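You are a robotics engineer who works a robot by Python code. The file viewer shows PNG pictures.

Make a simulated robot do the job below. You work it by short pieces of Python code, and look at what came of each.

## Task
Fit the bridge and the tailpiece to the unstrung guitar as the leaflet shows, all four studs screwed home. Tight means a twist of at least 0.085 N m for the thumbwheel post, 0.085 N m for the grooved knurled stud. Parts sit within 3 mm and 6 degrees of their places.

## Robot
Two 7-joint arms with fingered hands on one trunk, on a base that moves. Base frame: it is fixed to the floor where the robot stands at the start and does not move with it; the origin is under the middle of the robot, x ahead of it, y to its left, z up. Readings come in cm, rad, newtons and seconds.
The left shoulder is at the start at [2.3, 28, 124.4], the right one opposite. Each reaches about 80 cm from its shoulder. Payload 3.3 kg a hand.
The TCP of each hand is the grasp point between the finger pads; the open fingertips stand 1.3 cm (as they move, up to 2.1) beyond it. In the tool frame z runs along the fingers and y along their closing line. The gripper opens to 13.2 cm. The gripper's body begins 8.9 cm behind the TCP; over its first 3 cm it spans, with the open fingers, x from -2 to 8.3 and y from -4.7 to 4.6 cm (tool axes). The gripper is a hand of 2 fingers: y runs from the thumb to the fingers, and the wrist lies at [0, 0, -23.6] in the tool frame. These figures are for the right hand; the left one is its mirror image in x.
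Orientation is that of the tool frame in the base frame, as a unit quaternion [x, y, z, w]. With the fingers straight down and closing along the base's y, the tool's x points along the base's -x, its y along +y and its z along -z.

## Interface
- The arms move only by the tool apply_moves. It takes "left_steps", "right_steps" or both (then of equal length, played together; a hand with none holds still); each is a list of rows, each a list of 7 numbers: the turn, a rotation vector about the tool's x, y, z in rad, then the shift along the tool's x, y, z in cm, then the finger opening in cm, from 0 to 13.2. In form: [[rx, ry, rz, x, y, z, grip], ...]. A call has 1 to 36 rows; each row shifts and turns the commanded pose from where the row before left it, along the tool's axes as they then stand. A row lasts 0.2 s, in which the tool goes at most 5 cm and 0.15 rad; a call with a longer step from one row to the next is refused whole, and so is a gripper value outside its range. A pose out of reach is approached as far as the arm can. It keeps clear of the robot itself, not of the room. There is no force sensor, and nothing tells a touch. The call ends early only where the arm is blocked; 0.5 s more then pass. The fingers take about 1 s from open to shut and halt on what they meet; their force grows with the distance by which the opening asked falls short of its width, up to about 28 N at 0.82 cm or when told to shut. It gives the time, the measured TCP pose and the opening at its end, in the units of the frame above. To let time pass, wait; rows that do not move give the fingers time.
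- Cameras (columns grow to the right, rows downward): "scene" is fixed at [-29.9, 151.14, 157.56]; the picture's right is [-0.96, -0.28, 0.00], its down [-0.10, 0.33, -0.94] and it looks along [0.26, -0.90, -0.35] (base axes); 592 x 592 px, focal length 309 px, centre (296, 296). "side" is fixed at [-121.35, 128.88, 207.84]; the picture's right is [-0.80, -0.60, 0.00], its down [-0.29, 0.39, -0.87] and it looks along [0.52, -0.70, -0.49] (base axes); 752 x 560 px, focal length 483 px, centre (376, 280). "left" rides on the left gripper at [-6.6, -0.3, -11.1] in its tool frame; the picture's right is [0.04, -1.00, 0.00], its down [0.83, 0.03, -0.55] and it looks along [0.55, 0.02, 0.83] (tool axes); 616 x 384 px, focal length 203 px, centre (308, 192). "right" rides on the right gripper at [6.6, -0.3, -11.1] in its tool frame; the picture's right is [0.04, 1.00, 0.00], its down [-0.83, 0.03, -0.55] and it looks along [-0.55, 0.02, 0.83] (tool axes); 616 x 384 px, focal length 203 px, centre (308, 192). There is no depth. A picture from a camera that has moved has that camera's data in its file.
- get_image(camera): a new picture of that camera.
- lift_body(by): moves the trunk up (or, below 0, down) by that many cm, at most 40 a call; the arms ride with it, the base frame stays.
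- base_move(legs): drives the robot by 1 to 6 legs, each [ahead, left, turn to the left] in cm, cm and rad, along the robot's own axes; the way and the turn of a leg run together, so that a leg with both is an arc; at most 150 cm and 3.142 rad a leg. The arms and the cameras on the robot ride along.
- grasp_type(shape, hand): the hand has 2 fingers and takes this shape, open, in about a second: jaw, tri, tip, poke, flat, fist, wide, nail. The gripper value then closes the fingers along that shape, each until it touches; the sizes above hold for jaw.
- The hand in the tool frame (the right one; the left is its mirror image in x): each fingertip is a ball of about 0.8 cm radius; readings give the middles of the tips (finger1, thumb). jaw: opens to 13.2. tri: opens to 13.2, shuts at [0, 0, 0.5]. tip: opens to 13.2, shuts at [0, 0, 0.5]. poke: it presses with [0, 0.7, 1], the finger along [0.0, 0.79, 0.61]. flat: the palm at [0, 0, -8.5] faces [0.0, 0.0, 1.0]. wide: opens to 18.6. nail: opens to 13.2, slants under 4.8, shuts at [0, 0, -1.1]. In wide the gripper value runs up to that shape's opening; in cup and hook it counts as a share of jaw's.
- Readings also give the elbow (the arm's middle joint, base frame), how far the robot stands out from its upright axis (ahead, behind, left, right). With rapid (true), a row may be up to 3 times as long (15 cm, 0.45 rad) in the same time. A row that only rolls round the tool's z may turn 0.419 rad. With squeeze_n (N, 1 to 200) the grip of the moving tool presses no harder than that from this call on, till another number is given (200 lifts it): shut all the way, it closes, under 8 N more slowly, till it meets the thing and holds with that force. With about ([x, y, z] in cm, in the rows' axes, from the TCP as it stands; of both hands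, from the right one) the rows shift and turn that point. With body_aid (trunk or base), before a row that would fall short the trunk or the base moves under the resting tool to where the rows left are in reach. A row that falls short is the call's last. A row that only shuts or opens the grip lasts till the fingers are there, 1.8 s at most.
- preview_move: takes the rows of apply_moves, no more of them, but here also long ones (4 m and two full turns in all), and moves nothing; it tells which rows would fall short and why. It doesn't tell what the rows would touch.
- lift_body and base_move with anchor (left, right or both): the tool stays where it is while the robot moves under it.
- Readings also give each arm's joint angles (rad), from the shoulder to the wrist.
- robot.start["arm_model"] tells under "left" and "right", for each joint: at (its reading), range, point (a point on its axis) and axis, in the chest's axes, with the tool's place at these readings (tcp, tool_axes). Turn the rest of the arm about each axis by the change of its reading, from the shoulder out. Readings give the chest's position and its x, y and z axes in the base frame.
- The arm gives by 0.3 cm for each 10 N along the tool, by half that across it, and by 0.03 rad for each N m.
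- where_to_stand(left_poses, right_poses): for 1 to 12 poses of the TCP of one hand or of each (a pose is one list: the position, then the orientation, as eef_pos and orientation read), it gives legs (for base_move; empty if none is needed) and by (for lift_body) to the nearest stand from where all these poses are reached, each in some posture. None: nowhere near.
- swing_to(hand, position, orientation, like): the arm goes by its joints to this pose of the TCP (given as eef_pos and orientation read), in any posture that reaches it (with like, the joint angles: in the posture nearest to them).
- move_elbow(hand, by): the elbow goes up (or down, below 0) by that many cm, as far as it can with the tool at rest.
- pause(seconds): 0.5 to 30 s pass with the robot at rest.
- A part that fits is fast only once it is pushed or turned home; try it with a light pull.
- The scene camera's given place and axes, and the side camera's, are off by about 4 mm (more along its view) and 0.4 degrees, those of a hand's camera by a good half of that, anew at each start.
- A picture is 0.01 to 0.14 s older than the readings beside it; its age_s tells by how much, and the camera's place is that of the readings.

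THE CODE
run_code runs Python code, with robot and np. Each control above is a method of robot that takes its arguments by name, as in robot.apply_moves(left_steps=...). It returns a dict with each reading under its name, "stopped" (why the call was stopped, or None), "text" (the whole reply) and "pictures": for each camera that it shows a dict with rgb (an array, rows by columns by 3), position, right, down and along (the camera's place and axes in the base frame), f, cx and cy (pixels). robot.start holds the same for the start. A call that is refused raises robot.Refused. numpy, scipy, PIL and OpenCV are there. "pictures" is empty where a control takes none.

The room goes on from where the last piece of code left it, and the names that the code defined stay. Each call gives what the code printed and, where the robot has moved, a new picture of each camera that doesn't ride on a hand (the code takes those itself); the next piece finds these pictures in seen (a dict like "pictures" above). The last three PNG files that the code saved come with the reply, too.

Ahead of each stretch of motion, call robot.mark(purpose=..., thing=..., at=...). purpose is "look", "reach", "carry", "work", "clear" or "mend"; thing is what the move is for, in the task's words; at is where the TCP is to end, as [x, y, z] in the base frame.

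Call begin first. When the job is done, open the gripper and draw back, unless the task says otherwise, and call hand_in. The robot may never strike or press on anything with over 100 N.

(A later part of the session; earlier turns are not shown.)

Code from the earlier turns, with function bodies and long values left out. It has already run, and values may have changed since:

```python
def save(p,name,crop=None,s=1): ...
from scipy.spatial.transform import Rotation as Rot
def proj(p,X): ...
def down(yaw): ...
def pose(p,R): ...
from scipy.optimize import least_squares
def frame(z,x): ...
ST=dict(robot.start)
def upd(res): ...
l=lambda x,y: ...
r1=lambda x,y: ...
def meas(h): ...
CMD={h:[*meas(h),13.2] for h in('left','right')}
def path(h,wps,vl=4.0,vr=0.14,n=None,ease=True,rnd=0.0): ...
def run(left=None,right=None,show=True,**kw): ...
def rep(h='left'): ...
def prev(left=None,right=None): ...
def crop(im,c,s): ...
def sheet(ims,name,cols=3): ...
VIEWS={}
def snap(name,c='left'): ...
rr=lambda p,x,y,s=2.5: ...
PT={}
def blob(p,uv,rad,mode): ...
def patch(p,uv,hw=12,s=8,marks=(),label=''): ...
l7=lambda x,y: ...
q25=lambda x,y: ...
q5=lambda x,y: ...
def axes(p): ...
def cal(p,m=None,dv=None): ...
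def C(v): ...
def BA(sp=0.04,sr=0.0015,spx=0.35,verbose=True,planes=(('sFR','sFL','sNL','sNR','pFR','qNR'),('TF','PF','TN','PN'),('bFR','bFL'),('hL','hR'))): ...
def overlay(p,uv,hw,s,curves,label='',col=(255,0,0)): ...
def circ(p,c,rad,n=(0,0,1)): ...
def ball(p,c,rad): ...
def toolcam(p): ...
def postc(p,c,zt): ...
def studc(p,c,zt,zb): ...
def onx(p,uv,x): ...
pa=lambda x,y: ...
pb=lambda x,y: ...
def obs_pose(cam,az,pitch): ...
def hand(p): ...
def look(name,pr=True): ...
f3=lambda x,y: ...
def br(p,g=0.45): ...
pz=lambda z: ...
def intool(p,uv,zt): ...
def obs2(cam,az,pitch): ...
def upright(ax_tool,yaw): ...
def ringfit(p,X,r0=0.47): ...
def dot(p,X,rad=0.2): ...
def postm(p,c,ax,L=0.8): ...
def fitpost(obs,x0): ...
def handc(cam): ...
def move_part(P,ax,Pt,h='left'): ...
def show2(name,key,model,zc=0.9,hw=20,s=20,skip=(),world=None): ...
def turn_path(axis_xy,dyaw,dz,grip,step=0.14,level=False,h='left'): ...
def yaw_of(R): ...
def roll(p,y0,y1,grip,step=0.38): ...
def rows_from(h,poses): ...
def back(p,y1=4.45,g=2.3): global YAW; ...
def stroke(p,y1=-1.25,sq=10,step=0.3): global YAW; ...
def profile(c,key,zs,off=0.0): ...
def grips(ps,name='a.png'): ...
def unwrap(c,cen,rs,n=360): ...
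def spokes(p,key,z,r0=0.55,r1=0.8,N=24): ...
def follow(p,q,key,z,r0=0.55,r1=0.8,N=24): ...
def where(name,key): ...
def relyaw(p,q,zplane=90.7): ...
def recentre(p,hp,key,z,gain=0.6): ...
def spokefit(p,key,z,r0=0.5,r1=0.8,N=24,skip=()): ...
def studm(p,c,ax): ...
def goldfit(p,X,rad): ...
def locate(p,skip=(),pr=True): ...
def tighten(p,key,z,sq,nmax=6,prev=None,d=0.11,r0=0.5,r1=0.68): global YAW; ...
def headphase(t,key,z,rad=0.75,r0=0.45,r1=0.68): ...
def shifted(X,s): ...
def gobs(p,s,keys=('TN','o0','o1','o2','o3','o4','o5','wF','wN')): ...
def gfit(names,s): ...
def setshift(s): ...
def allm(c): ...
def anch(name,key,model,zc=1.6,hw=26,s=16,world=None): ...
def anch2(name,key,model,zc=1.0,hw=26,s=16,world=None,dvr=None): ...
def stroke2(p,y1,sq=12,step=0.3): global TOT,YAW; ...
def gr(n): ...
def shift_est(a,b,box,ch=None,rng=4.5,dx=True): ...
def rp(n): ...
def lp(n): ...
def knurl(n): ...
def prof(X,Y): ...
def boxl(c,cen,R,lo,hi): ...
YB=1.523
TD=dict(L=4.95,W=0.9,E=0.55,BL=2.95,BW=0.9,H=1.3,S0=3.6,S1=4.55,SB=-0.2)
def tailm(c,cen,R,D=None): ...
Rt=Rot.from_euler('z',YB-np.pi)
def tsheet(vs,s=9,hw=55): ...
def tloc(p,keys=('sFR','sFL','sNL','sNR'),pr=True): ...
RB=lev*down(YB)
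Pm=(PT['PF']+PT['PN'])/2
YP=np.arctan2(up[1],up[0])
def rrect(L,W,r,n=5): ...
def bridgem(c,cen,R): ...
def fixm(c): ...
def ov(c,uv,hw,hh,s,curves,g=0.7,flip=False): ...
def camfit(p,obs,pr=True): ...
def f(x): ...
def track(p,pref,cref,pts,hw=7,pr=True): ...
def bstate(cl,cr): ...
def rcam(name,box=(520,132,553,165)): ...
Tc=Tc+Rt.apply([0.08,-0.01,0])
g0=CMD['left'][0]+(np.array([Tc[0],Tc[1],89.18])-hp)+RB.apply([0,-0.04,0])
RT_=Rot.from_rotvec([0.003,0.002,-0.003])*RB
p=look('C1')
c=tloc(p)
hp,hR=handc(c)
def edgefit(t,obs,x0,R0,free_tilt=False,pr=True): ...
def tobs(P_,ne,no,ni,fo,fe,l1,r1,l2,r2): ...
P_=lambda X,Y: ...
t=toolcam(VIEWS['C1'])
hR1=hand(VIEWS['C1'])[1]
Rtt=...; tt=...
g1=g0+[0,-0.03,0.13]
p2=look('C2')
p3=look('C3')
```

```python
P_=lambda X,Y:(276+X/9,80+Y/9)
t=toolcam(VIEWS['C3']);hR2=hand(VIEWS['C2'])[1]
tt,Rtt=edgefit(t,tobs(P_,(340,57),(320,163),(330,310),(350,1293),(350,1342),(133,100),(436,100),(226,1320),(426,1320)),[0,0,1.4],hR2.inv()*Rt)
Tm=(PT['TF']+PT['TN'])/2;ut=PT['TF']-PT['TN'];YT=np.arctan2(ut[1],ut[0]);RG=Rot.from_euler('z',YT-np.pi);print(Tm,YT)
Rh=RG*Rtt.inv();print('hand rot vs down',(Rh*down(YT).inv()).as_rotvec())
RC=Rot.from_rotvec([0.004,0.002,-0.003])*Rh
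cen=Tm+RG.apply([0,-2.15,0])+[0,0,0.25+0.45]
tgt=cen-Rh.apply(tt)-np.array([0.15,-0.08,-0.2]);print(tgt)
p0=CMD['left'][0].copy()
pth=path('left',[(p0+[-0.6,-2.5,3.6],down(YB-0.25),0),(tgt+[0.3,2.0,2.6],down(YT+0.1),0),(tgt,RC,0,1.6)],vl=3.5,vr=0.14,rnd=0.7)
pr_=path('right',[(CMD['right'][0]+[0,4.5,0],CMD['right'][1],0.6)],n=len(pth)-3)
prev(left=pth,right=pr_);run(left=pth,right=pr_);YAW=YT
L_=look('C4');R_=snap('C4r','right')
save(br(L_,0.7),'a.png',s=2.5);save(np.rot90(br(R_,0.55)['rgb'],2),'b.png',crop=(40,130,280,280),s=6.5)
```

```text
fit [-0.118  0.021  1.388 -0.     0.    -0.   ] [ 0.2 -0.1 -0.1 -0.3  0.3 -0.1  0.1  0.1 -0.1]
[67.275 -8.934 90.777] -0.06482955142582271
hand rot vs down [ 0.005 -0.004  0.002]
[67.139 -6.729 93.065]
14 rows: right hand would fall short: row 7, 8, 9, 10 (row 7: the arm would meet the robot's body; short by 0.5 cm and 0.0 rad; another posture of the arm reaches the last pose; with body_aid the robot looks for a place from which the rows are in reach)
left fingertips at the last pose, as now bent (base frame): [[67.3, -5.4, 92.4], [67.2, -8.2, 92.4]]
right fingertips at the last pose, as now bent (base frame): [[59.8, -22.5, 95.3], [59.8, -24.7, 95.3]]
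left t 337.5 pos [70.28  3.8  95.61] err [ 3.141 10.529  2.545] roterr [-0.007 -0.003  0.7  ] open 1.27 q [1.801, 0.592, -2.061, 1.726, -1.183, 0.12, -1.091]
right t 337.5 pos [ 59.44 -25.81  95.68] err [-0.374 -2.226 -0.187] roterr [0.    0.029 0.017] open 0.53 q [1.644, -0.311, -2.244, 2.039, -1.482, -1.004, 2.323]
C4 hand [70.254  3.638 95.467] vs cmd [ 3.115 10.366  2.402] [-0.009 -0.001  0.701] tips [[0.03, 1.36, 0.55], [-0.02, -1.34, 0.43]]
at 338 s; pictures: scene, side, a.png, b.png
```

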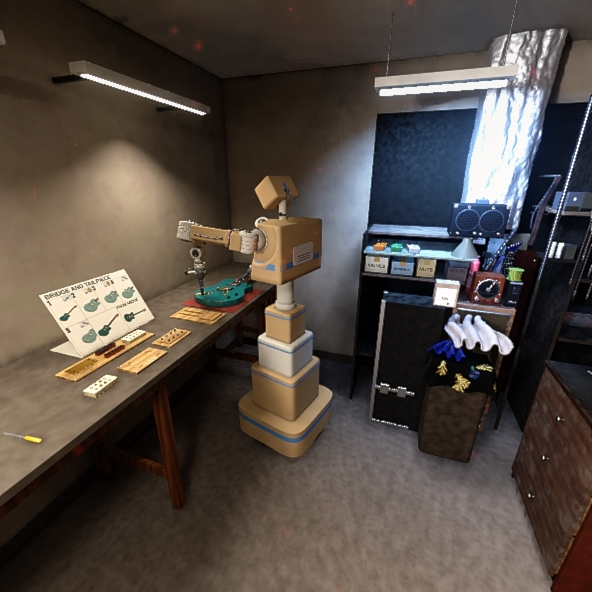

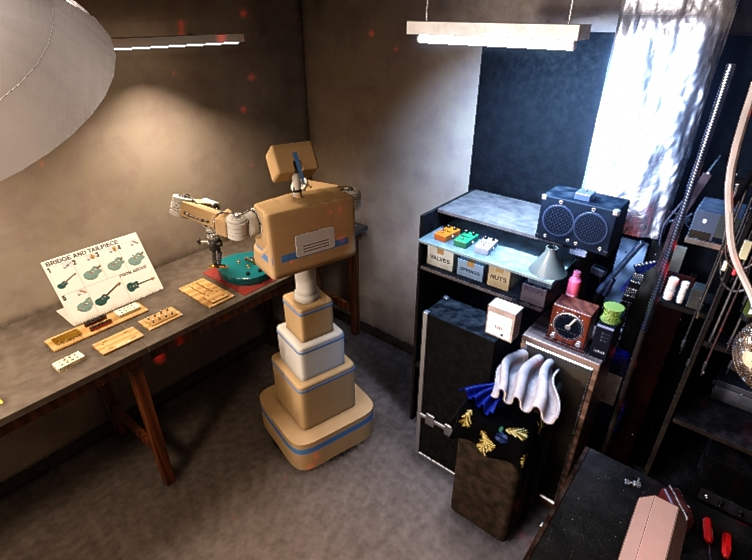

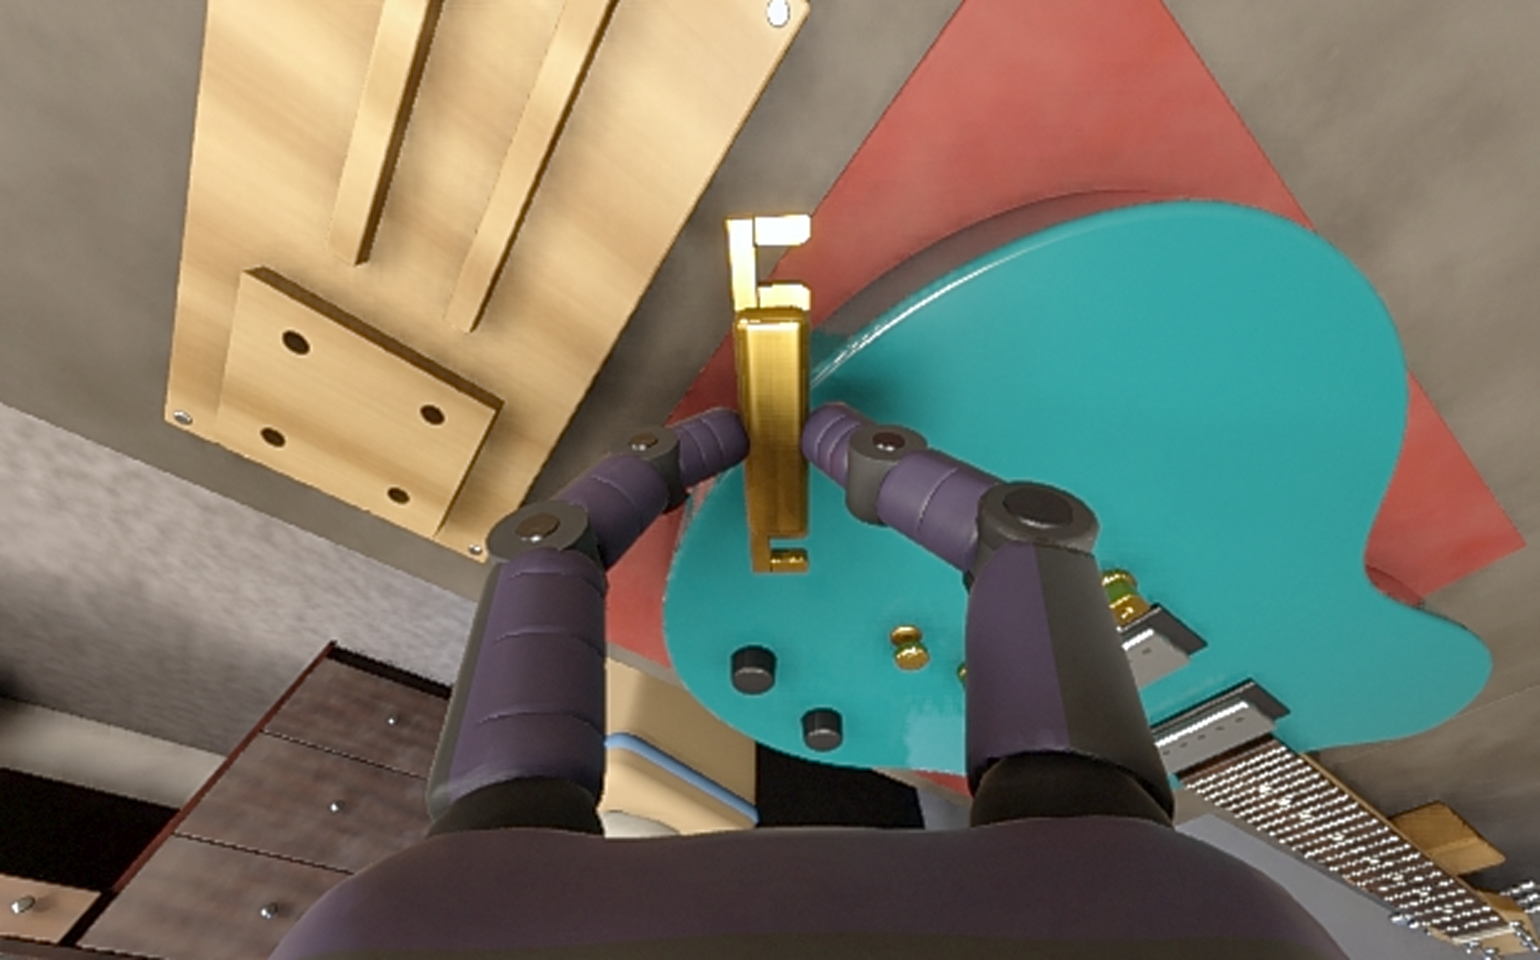

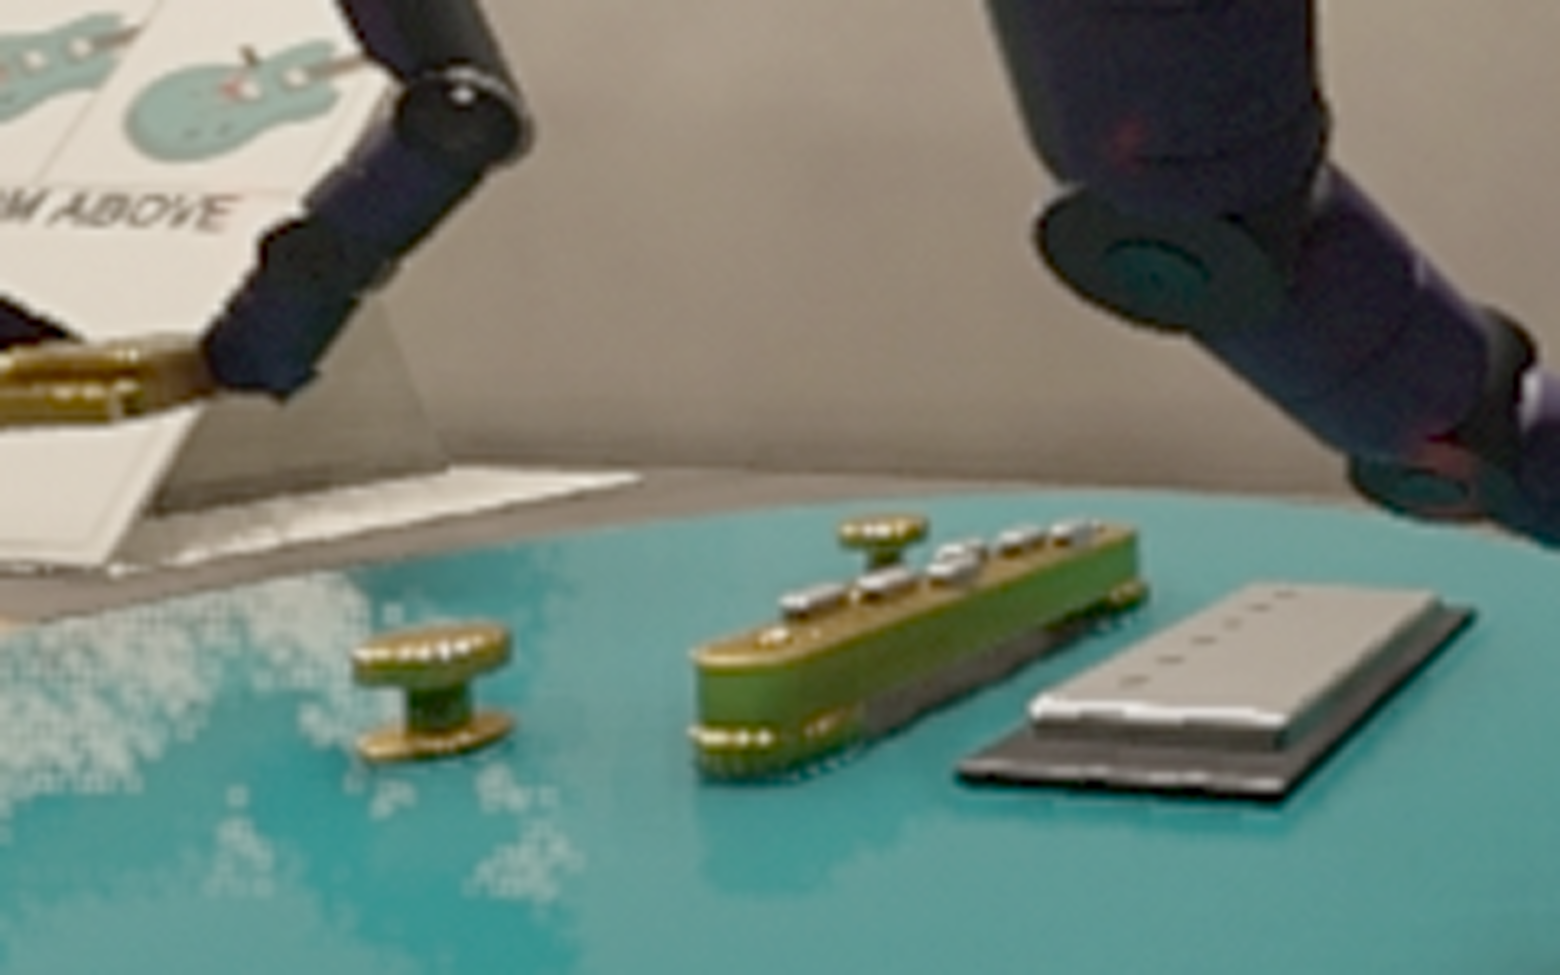

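```python
print([ (i+1,pth[i][0].round(2)) for i in(5,6,7)],ST['left_eef_pos'],(meas('left')[1]*pth[6][1].inv()).as_rotvec())
CMD['left']=[np.array(pth[6][0]),pth[6][1],0]
CMD['right']=[meas('right')[0],meas('right')[1],0.6]
if np.linalg.norm(meas('left')[0]-pth[6][0])<0.6:
    pth2=path('left',[(tgt+[0.3,2.0,2.4],down(YT+0.1),0),(tgt,RC,0,1.4)],vl=3.5,vr=0.14,rnd=0.7)
    prev(left=pth2);run(left=pth2)
    L_=look('C5');R_=snap('C5r','right')
    save(br(L_,0.7),'a.png',s=2.5);save(np.rot90(br(R_,0.55)['rgb'],2),'b.png',crop=(20,140,260,290),s=6.5)
```

```text
[(6, array([70.7 ,  5.82, 95.7 ])), (7, array([70.1 ,  3.86, 95.7 ])), (8, array([69.49,  1.91, 95.69]))] [70.28, 3.8, 95.61] [ 0.003 -0.001  0.001]
8 rows: every row is in reach
left fingertips at the last pose, as now bent (base frame): [[67.4, -5.4, 92.4], [67.2, -8.2, 92.4]]
left t 339.6 pos [67.19 -6.73 92.91] err [ 0.051 -0.001 -0.155] roterr [-0.007 -0.002  0.008] open 1.27 q [1.737, 0.241, -2.103, 1.592, -1.077, 0.136, -1.557]
C5 hand [67.294 -6.895 92.925] vs cmd [ 0.155 -0.166 -0.14 ] [-0.007 -0.     0.006] tips [[0.03, 1.36, 0.55], [-0.02, -1.34, 0.43]]
at 340 s; pictures: scene, side, a.png, b.png
```

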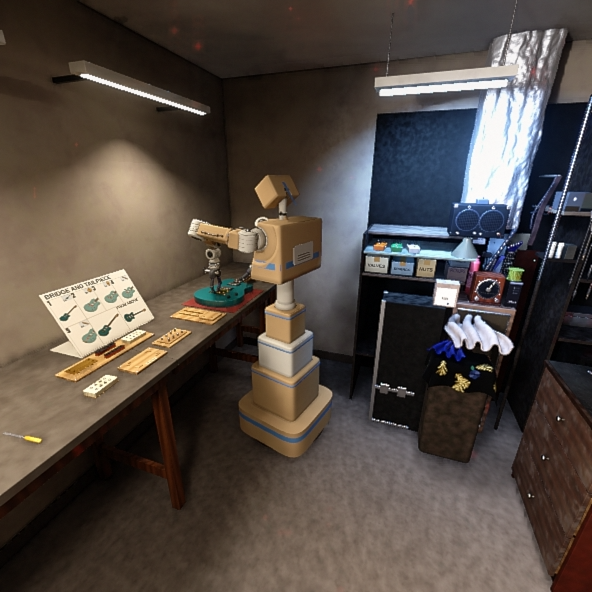

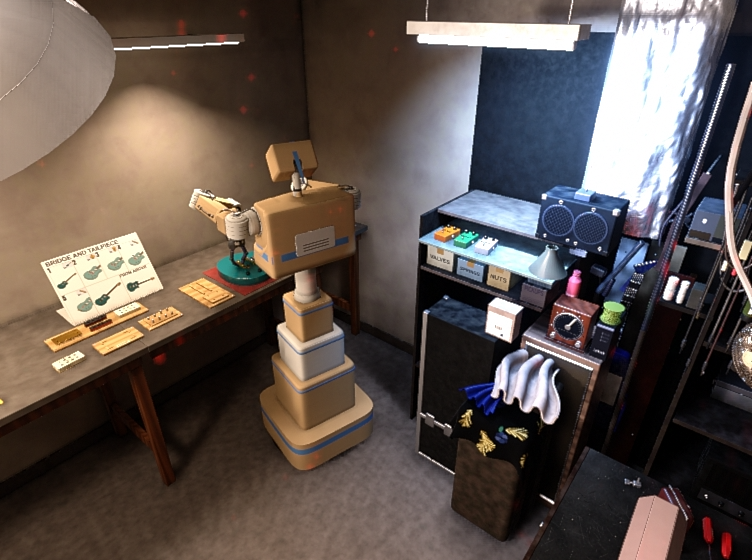

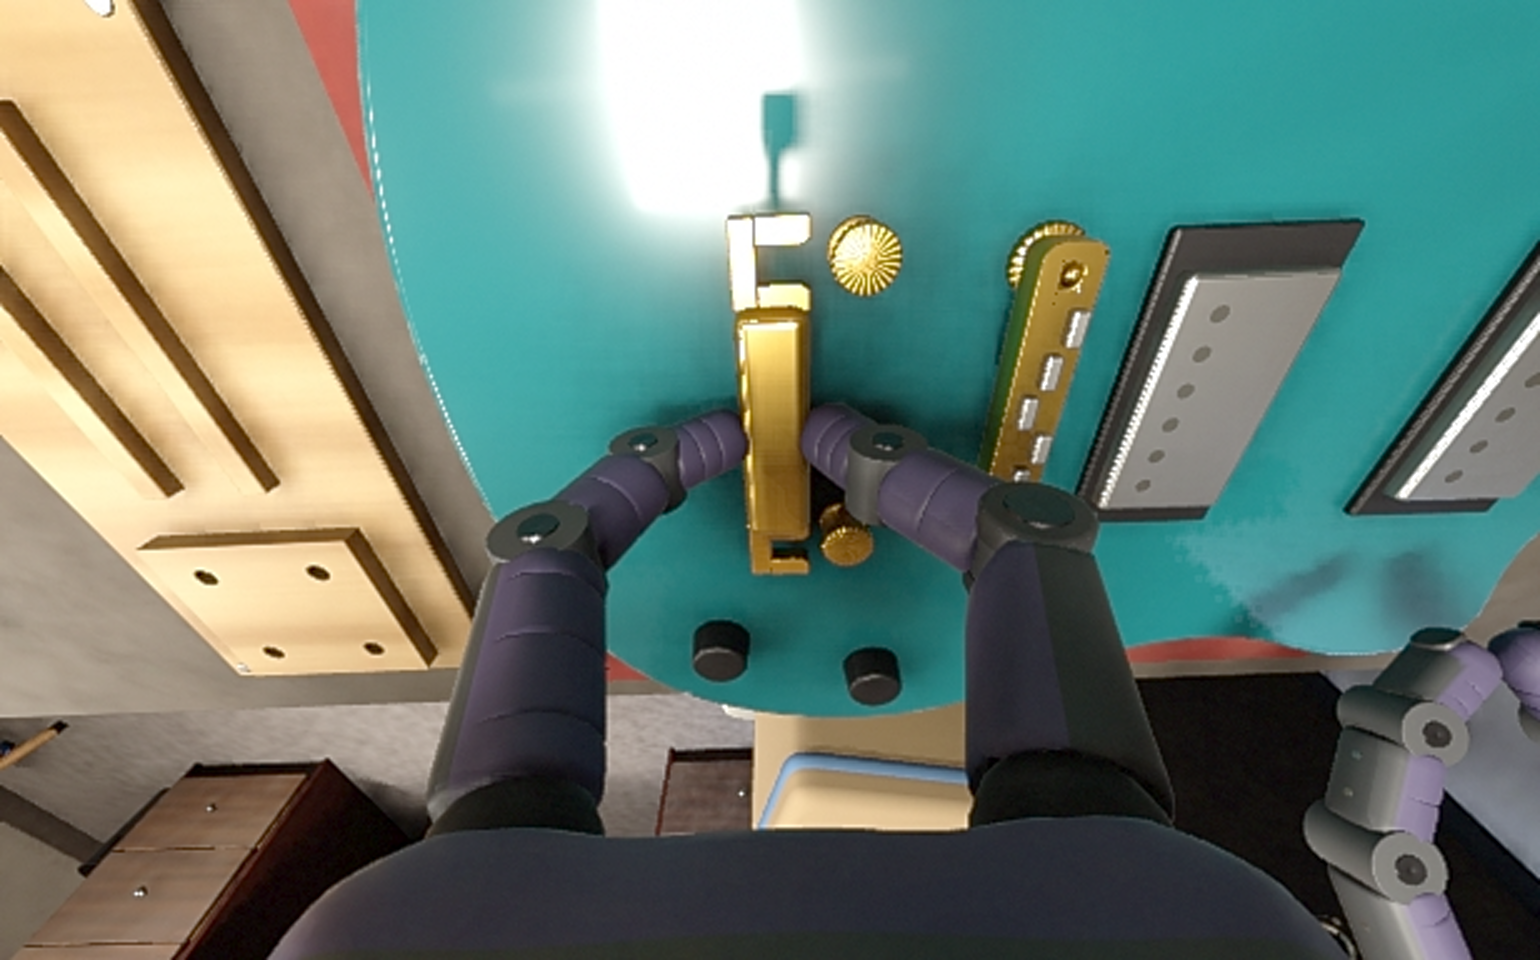

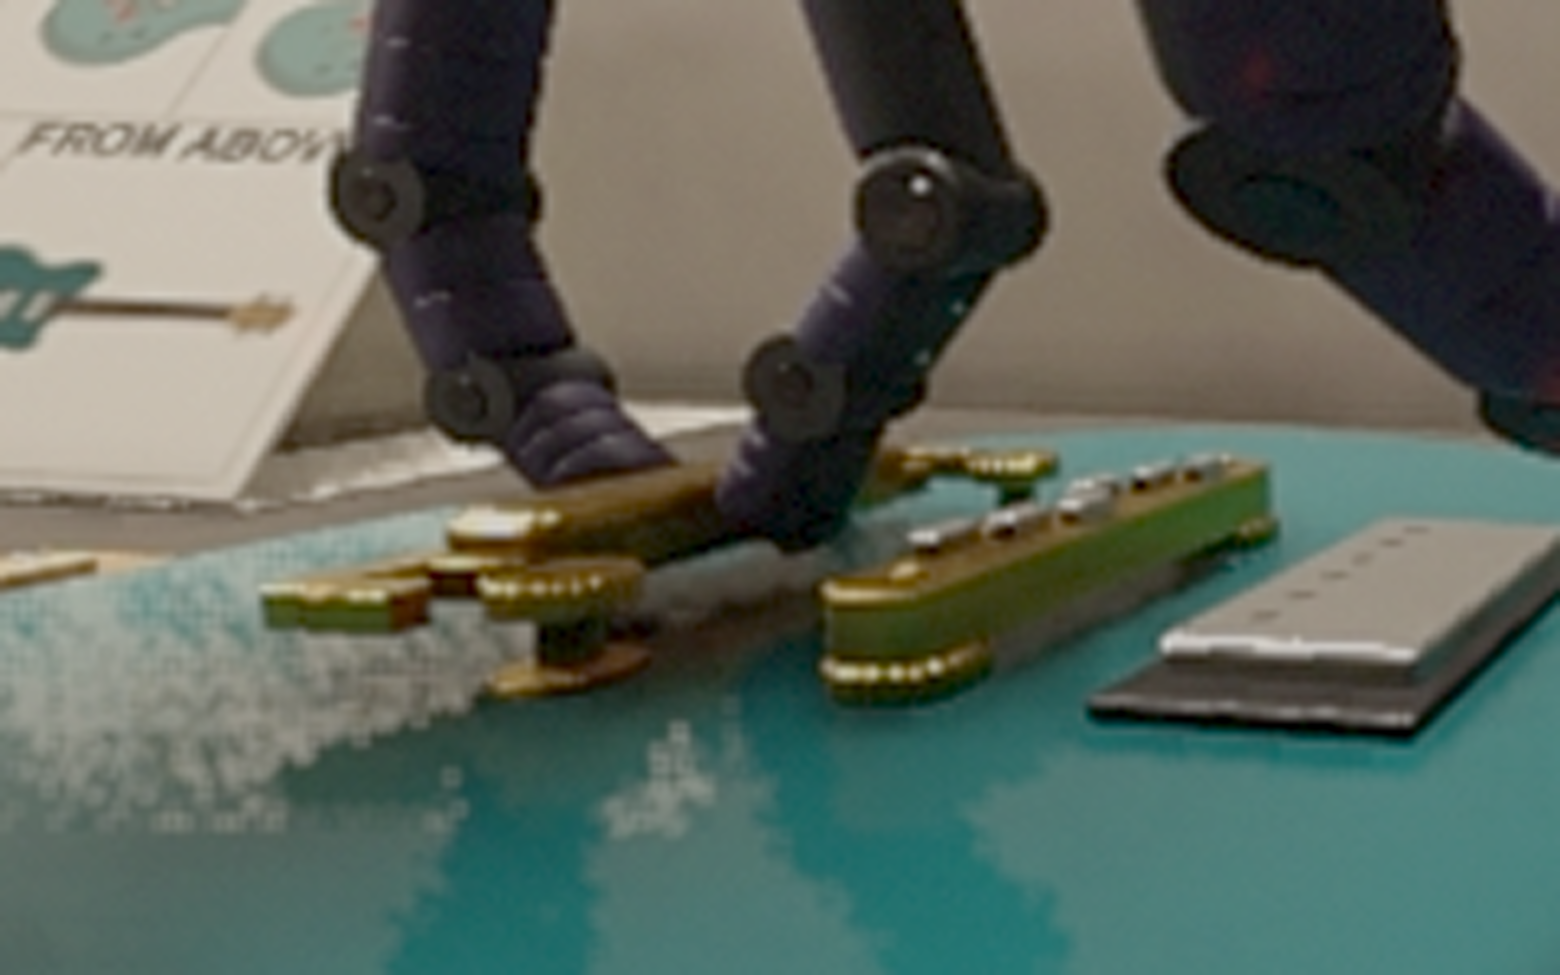

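```python
c0=cal(L_);obs=[]
for k in('TF','TN'):
    uv,sc=goldfit(c0,PT[k]+[0,0,1.35],0.75);print(k,uv-proj(c0,PT[k]+[0,0,1.35]),sc)
for i in range(6):
    k='o%d'%i;uv,sc=dot(c0,PT[k],0.17);obs.append((PT[k],uv,0.4 if i in(0,2,5) else 0.8))
cl=camfit(L_,obs);hp,hR=handc(cl);print(hp,hp-CMD['left'][0])
def studp(c,k,top=1.35):
    """profile of a seated stud"""
    X=PT[k];return [circ(c,X+[0,0,top-z],r) for z,r in SP]
SP=[(0,0.75),(0.35,0.75),(0.48,0.32),(1.17,0.32),(1.17,0.73),(1.33,0.73)]
TD.update(E=0.6,Z0=0.1);TD['E']=0.5
def tailm(c,cen,R,D=TD):
    o=[];half=[(3.05,-D['W']),(D['L'],-D['W']),(D['L'],D['W']),(D['S1'],D['W']),(D['S1'],D['SB']),(D['S0'],D['SB']),(D['S0'],D['W']),(3.05,D['W'])]
    for z in(D['Z0'],D['Z0']+D['E']):
        for s in(-1,1): o.append([proj(c,cen+R.apply([s*x,y,z])) for x,y in half])
    return o+[[proj(c,cen+R.apply([x,D['W'],D['Z0']])) for x in(-3.05,3.05)]]
tw=hp+hR.apply(tt);Rw=hR*Rtt;print('tail',RG.inv().apply(tw-Tm),(RG.inv()*Rw).as_rotvec())
cv_=studp(cl,'TF')+studp(cl,'TN')+tailm(cl,tw,Rw)
sheet([ov(cl,(327,105),45,24,19,cv_),ov(cl,(327,215),45,22,19,cv_)],'a.png',1)
cr=cal(R_,dv=np.r_[-0.025,0.046,0.076,0,0,0]);cr={**cr,'cx':cr['cx']-0.75,'cy':cr['cy']}
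sheet([ov(cr,(495,155),66,24,14,studp(cr,'TF')+studp(cr,'TN')+tailm(cr,tw,Rw)+bridgem(cr,Pm+[0,0,1.47],Rot.from_euler('z',YP)),0.55,True),ov(cr,(495,155),66,24,14,[],0.55,True)],'b.png',1)
```

```text
TF [ 0.4 -2.2] 0.2588376
TN [0.6 0.2] 0.20001298
cam [-0.115  0.017 -0.006] [ 0.112  0.538 -0.194] [array([-0.2,  0. ]), array([0.3, 0. ]), array([0.1, 0.2]), array([-0.1, -0. ]), array([-0.1, -0.1]), array([ 0.1, -0.1])]
[67.173 -6.875 92.923] [ 0.034 -0.147 -0.142]
tail [ 0.115 -2.073  0.758] [ 0.003 -0.002  0.003]
at 340 s; pictures: a.png, b.png
```

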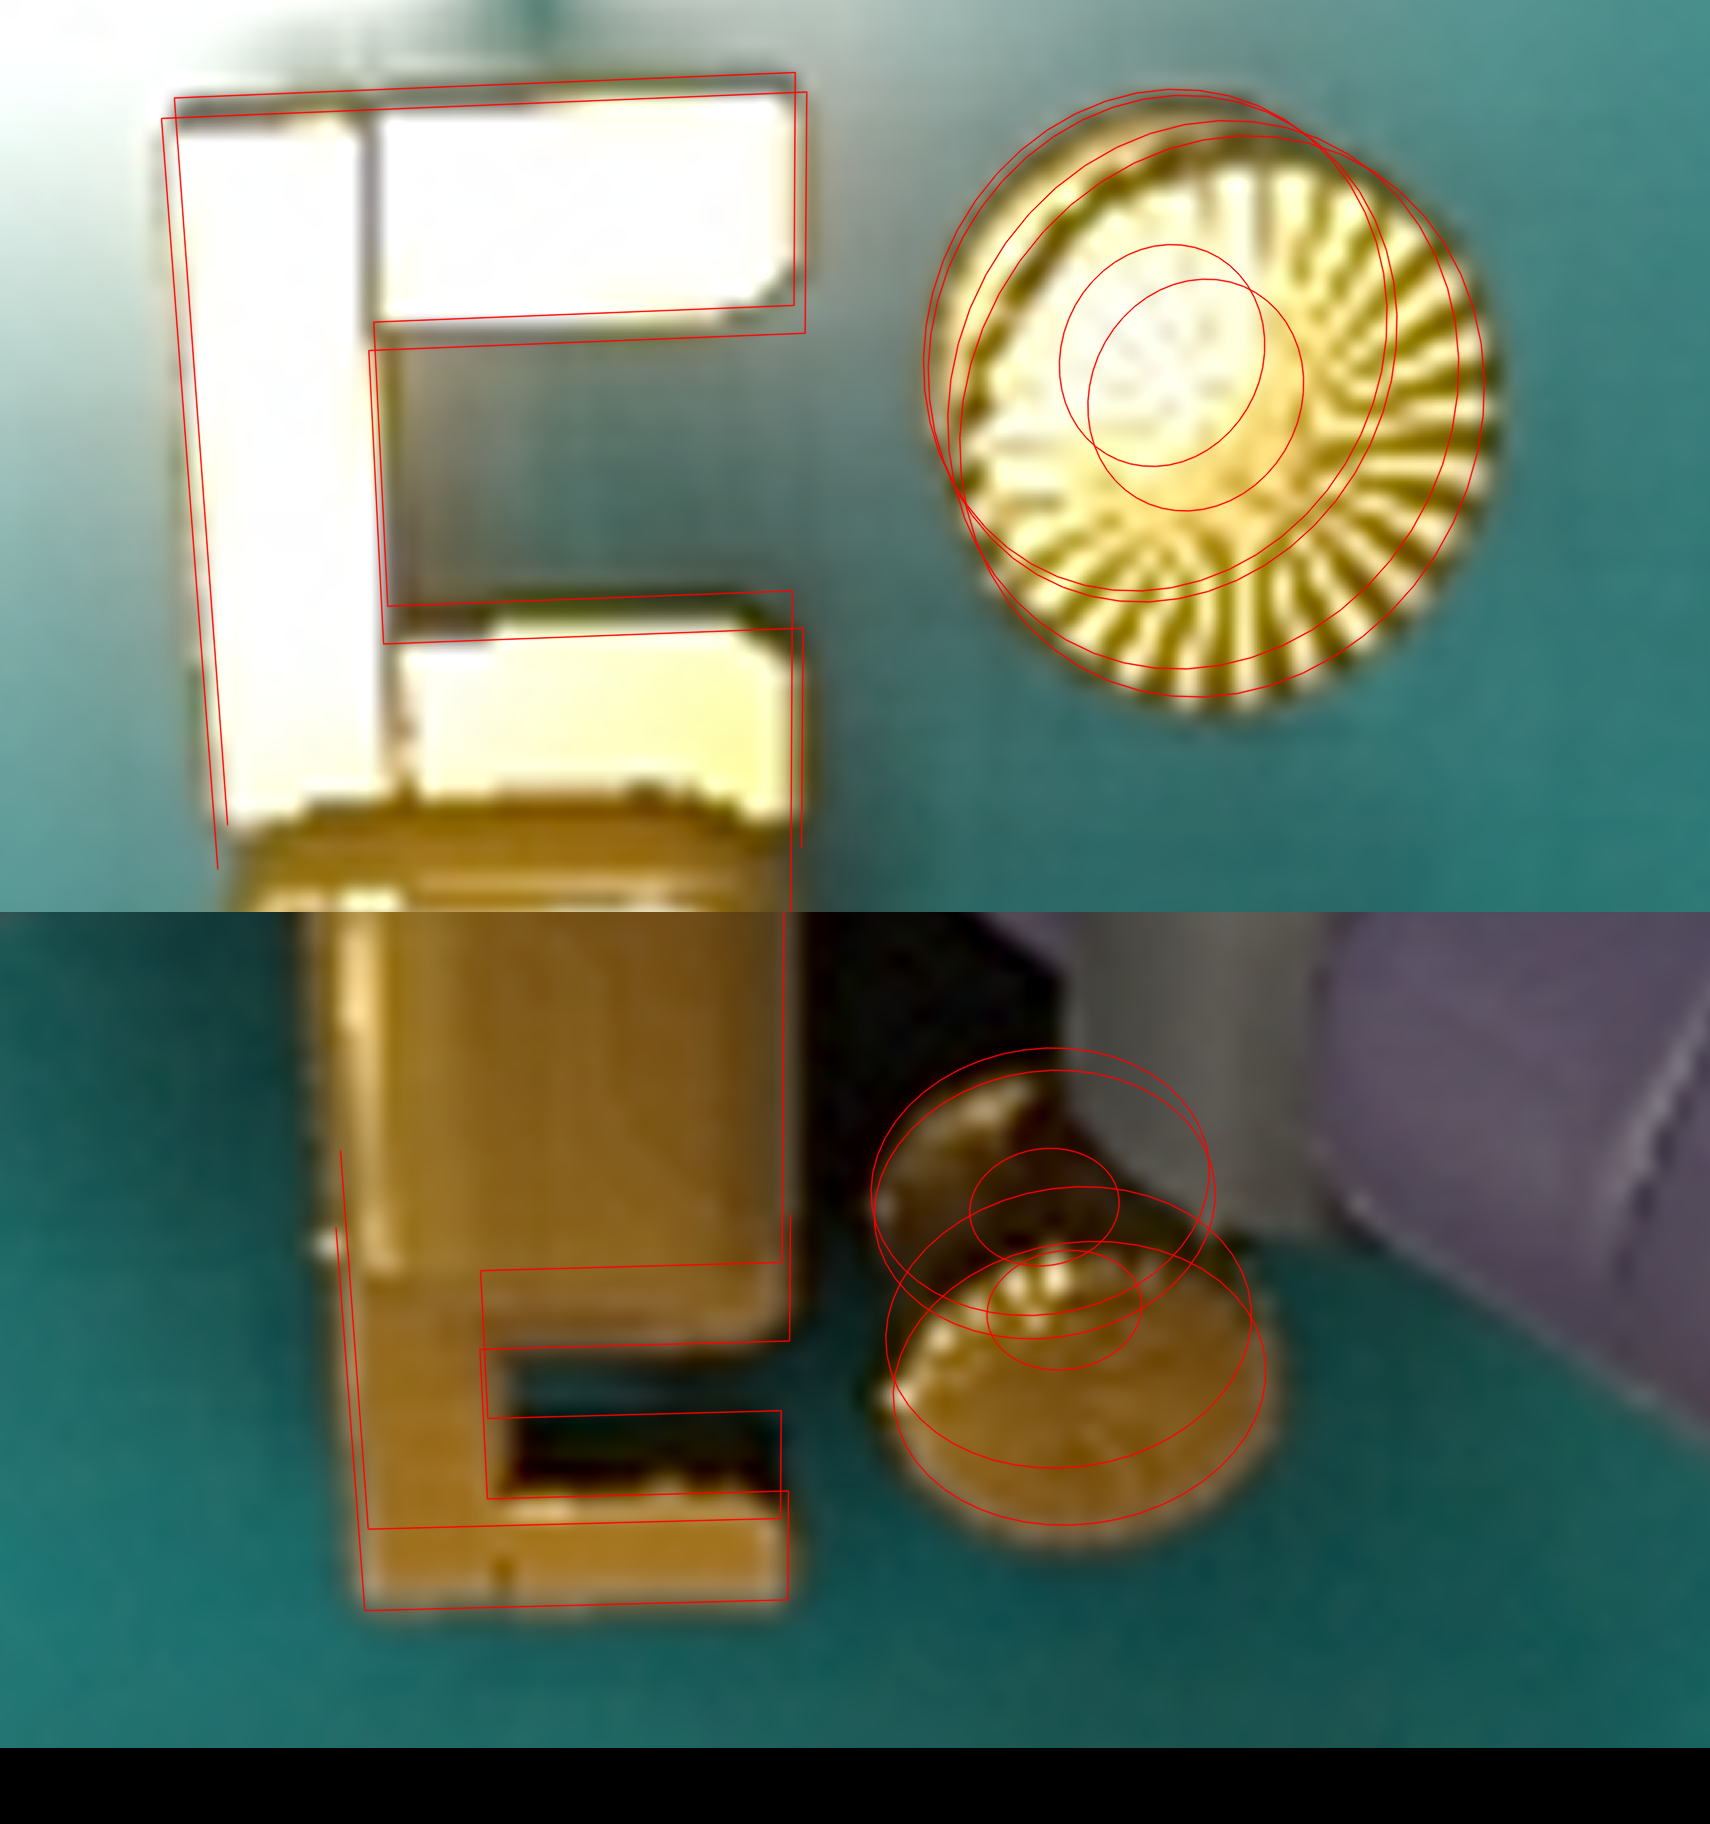

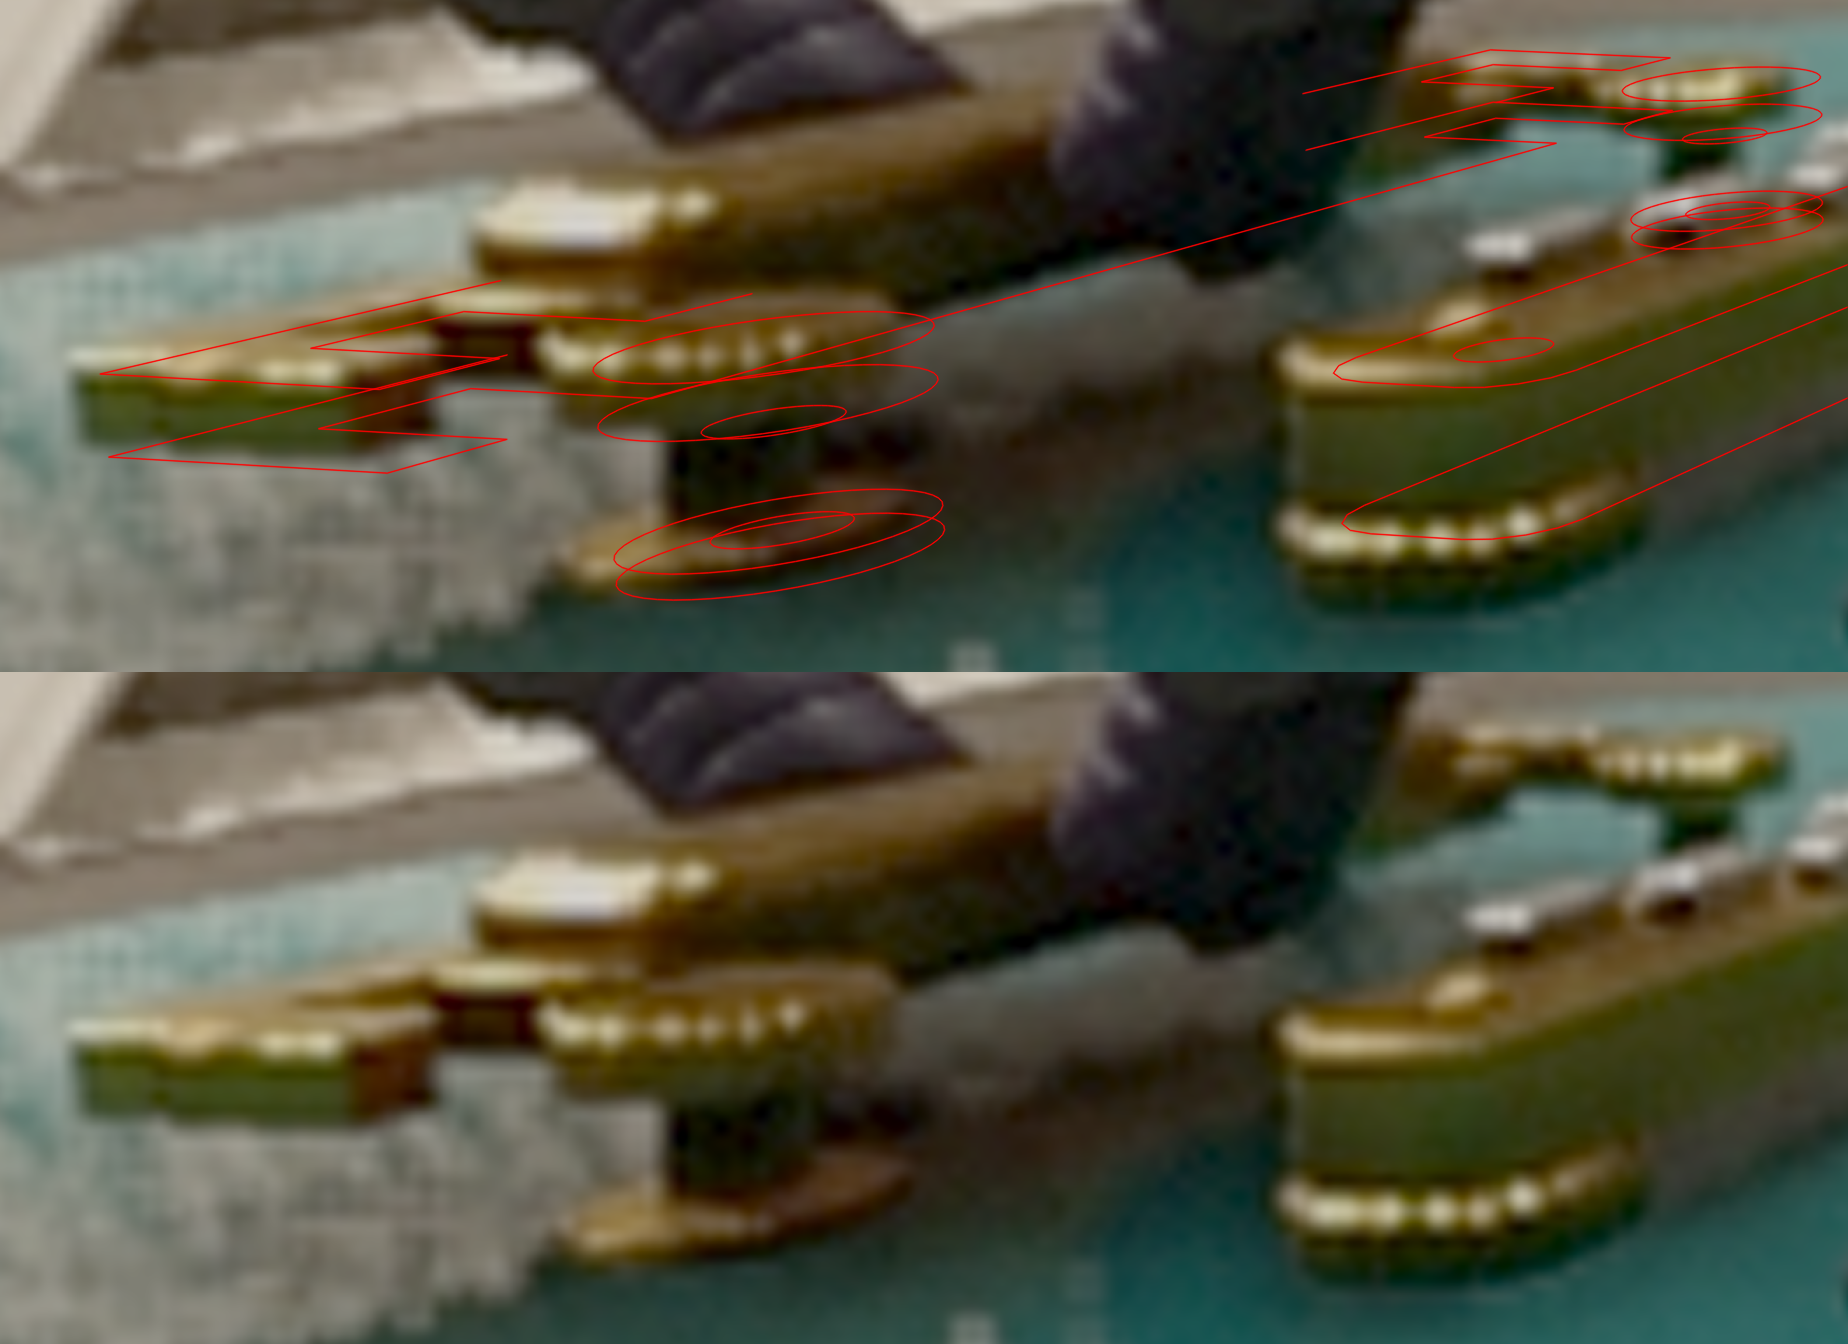

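```python
obs2=obs+[(PT['TF']+[0,0,1.35],proj(cl,PT['TF']+[0,0,1.35])+np.array([14,15])/19,0.15),(PT['TN']+[0,0,1.35],proj(cl,PT['TN']+[0,0,1.35])+np.array([5,12])/19,0.15)]
cl=camfit(L_,obs2);hp,hR=handc(cl);print(hp,hp-CMD['left'][0]);ref5=cl
tw=hp+hR.apply(tt);Rw=hR*Rtt;print('tail',RG.inv().apply(tw-Tm),(RG.inv()*Rw).as_rotvec())
Q=lambda X,Y:np.array([561-X/14,179-Y/14])
robs=[(PT['TN']+[0,0,1.35],Q(719,335),0.3),(PT['TN']+[0,0,0.1],Q(736,535),0.3),(PT['TF']+[0,0,1.35],Q(1690,78),0.3)]
for i in range(6):
    c_={**cr,'cx':cr['cx']+3.2,'cy':cr['cy']+0.6};uv,sc=dot(c_,PT['o%d'%i],0.17);print(i,uv-proj(c_,PT['o%d'%i]),sc)
    if sc>0.1: robs.append((PT['o%d'%i],uv,0.6))
def camfit2(p,obs,sp=0.15,sr=0.005):
    def f(dv):
        q=cal(p,dv=dv);return np.concatenate([(proj(q,X)-uv)/w for X,uv,w in obs]+[dv/np.array([sp]*3+[sr]*3)])
    s_=least_squares(f,np.zeros(6),loss='soft_l1',f_scale=1.5)
    print('cam',s_.x[:3],s_.x[3:]*1000,[(s_.fun[2*i:2*i+2]*o[2]).round(1) for i,o in enumerate(obs)]);return cal(p,dv=s_.x)
cr=camfit2(R_,robs);CR5=cr
sh,e=shift_est(gr('C5r'),gr('C4r'),(380,125,430,150),rng=1.5);print(sh,e)
c4={**cr,'rgb':VIEWS['C4r']['rgb'],'cx':cr['cx']+sh[0],'cy':cr['cy']+sh[1]}
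u=proj(cr,PT['TN']+[0,0,0.7]).round()
sheet([ov(c4,u,18,15,26,studp(c4,'TN'),0.55,True),ov(c4,u,18,15,26,[],0.55,True)],'a.png',2)
sheet([ov(cr,u+[18,0],34,16,26,studp(cr,'TN')+tailm(cr,tw,Rw),0.55,True),ov(cr,proj(cr,PT['TF']+[0,0,0.7]).round()+[14,0],34,12,26,studp(cr,'TF')+tailm(cr,tw,Rw),0.55,True)],'b.png',1)
```

```text
cam [-0.077  0.079 -0.021] [-2.669  0.477 -0.368] [array([-0.2,  0.5]), array([0.4, 0.5]), array([0.2, 0.6]), array([0. , 0.4]), array([-0. ,  0.2]), array([0.2, 0.2]), array([-0.2, -0. ]), array([ 0.2, -0.2])]
[67.213 -6.843 92.907] [ 0.074 -0.115 -0.158]
tail [ 0.077 -2.103  0.741] [ 0.005 -0.002  0.003]
0 [ 2.3 -2.7] 0.15031672
1 [-1.   0.1] 0.1578536
2 [ 3.2 -3. ] 0.1396904
3 [-1.   0.4] 0.14787483
4 [-0.9  0.4] 0.17032003
5 [-0.8 -0.1] 0.16192198
cam [ 0.003 -0.067 -0.005] [-1.884 -2.201 -1.864] [array([-0.1, -0.1]), array([0. , 0.1]), array([ 0.1, -0. ]), array([-3.1,  2.4]), array([ 0.2, -0.4]), array([-3.9,  2.8]), array([ 0.4, -0.6]), array([ 0.4, -0.6]), array([ 0.4, -0. ])]
[0.03 0.04] 0.013
at 340 s; pictures: a.png, b.png
```

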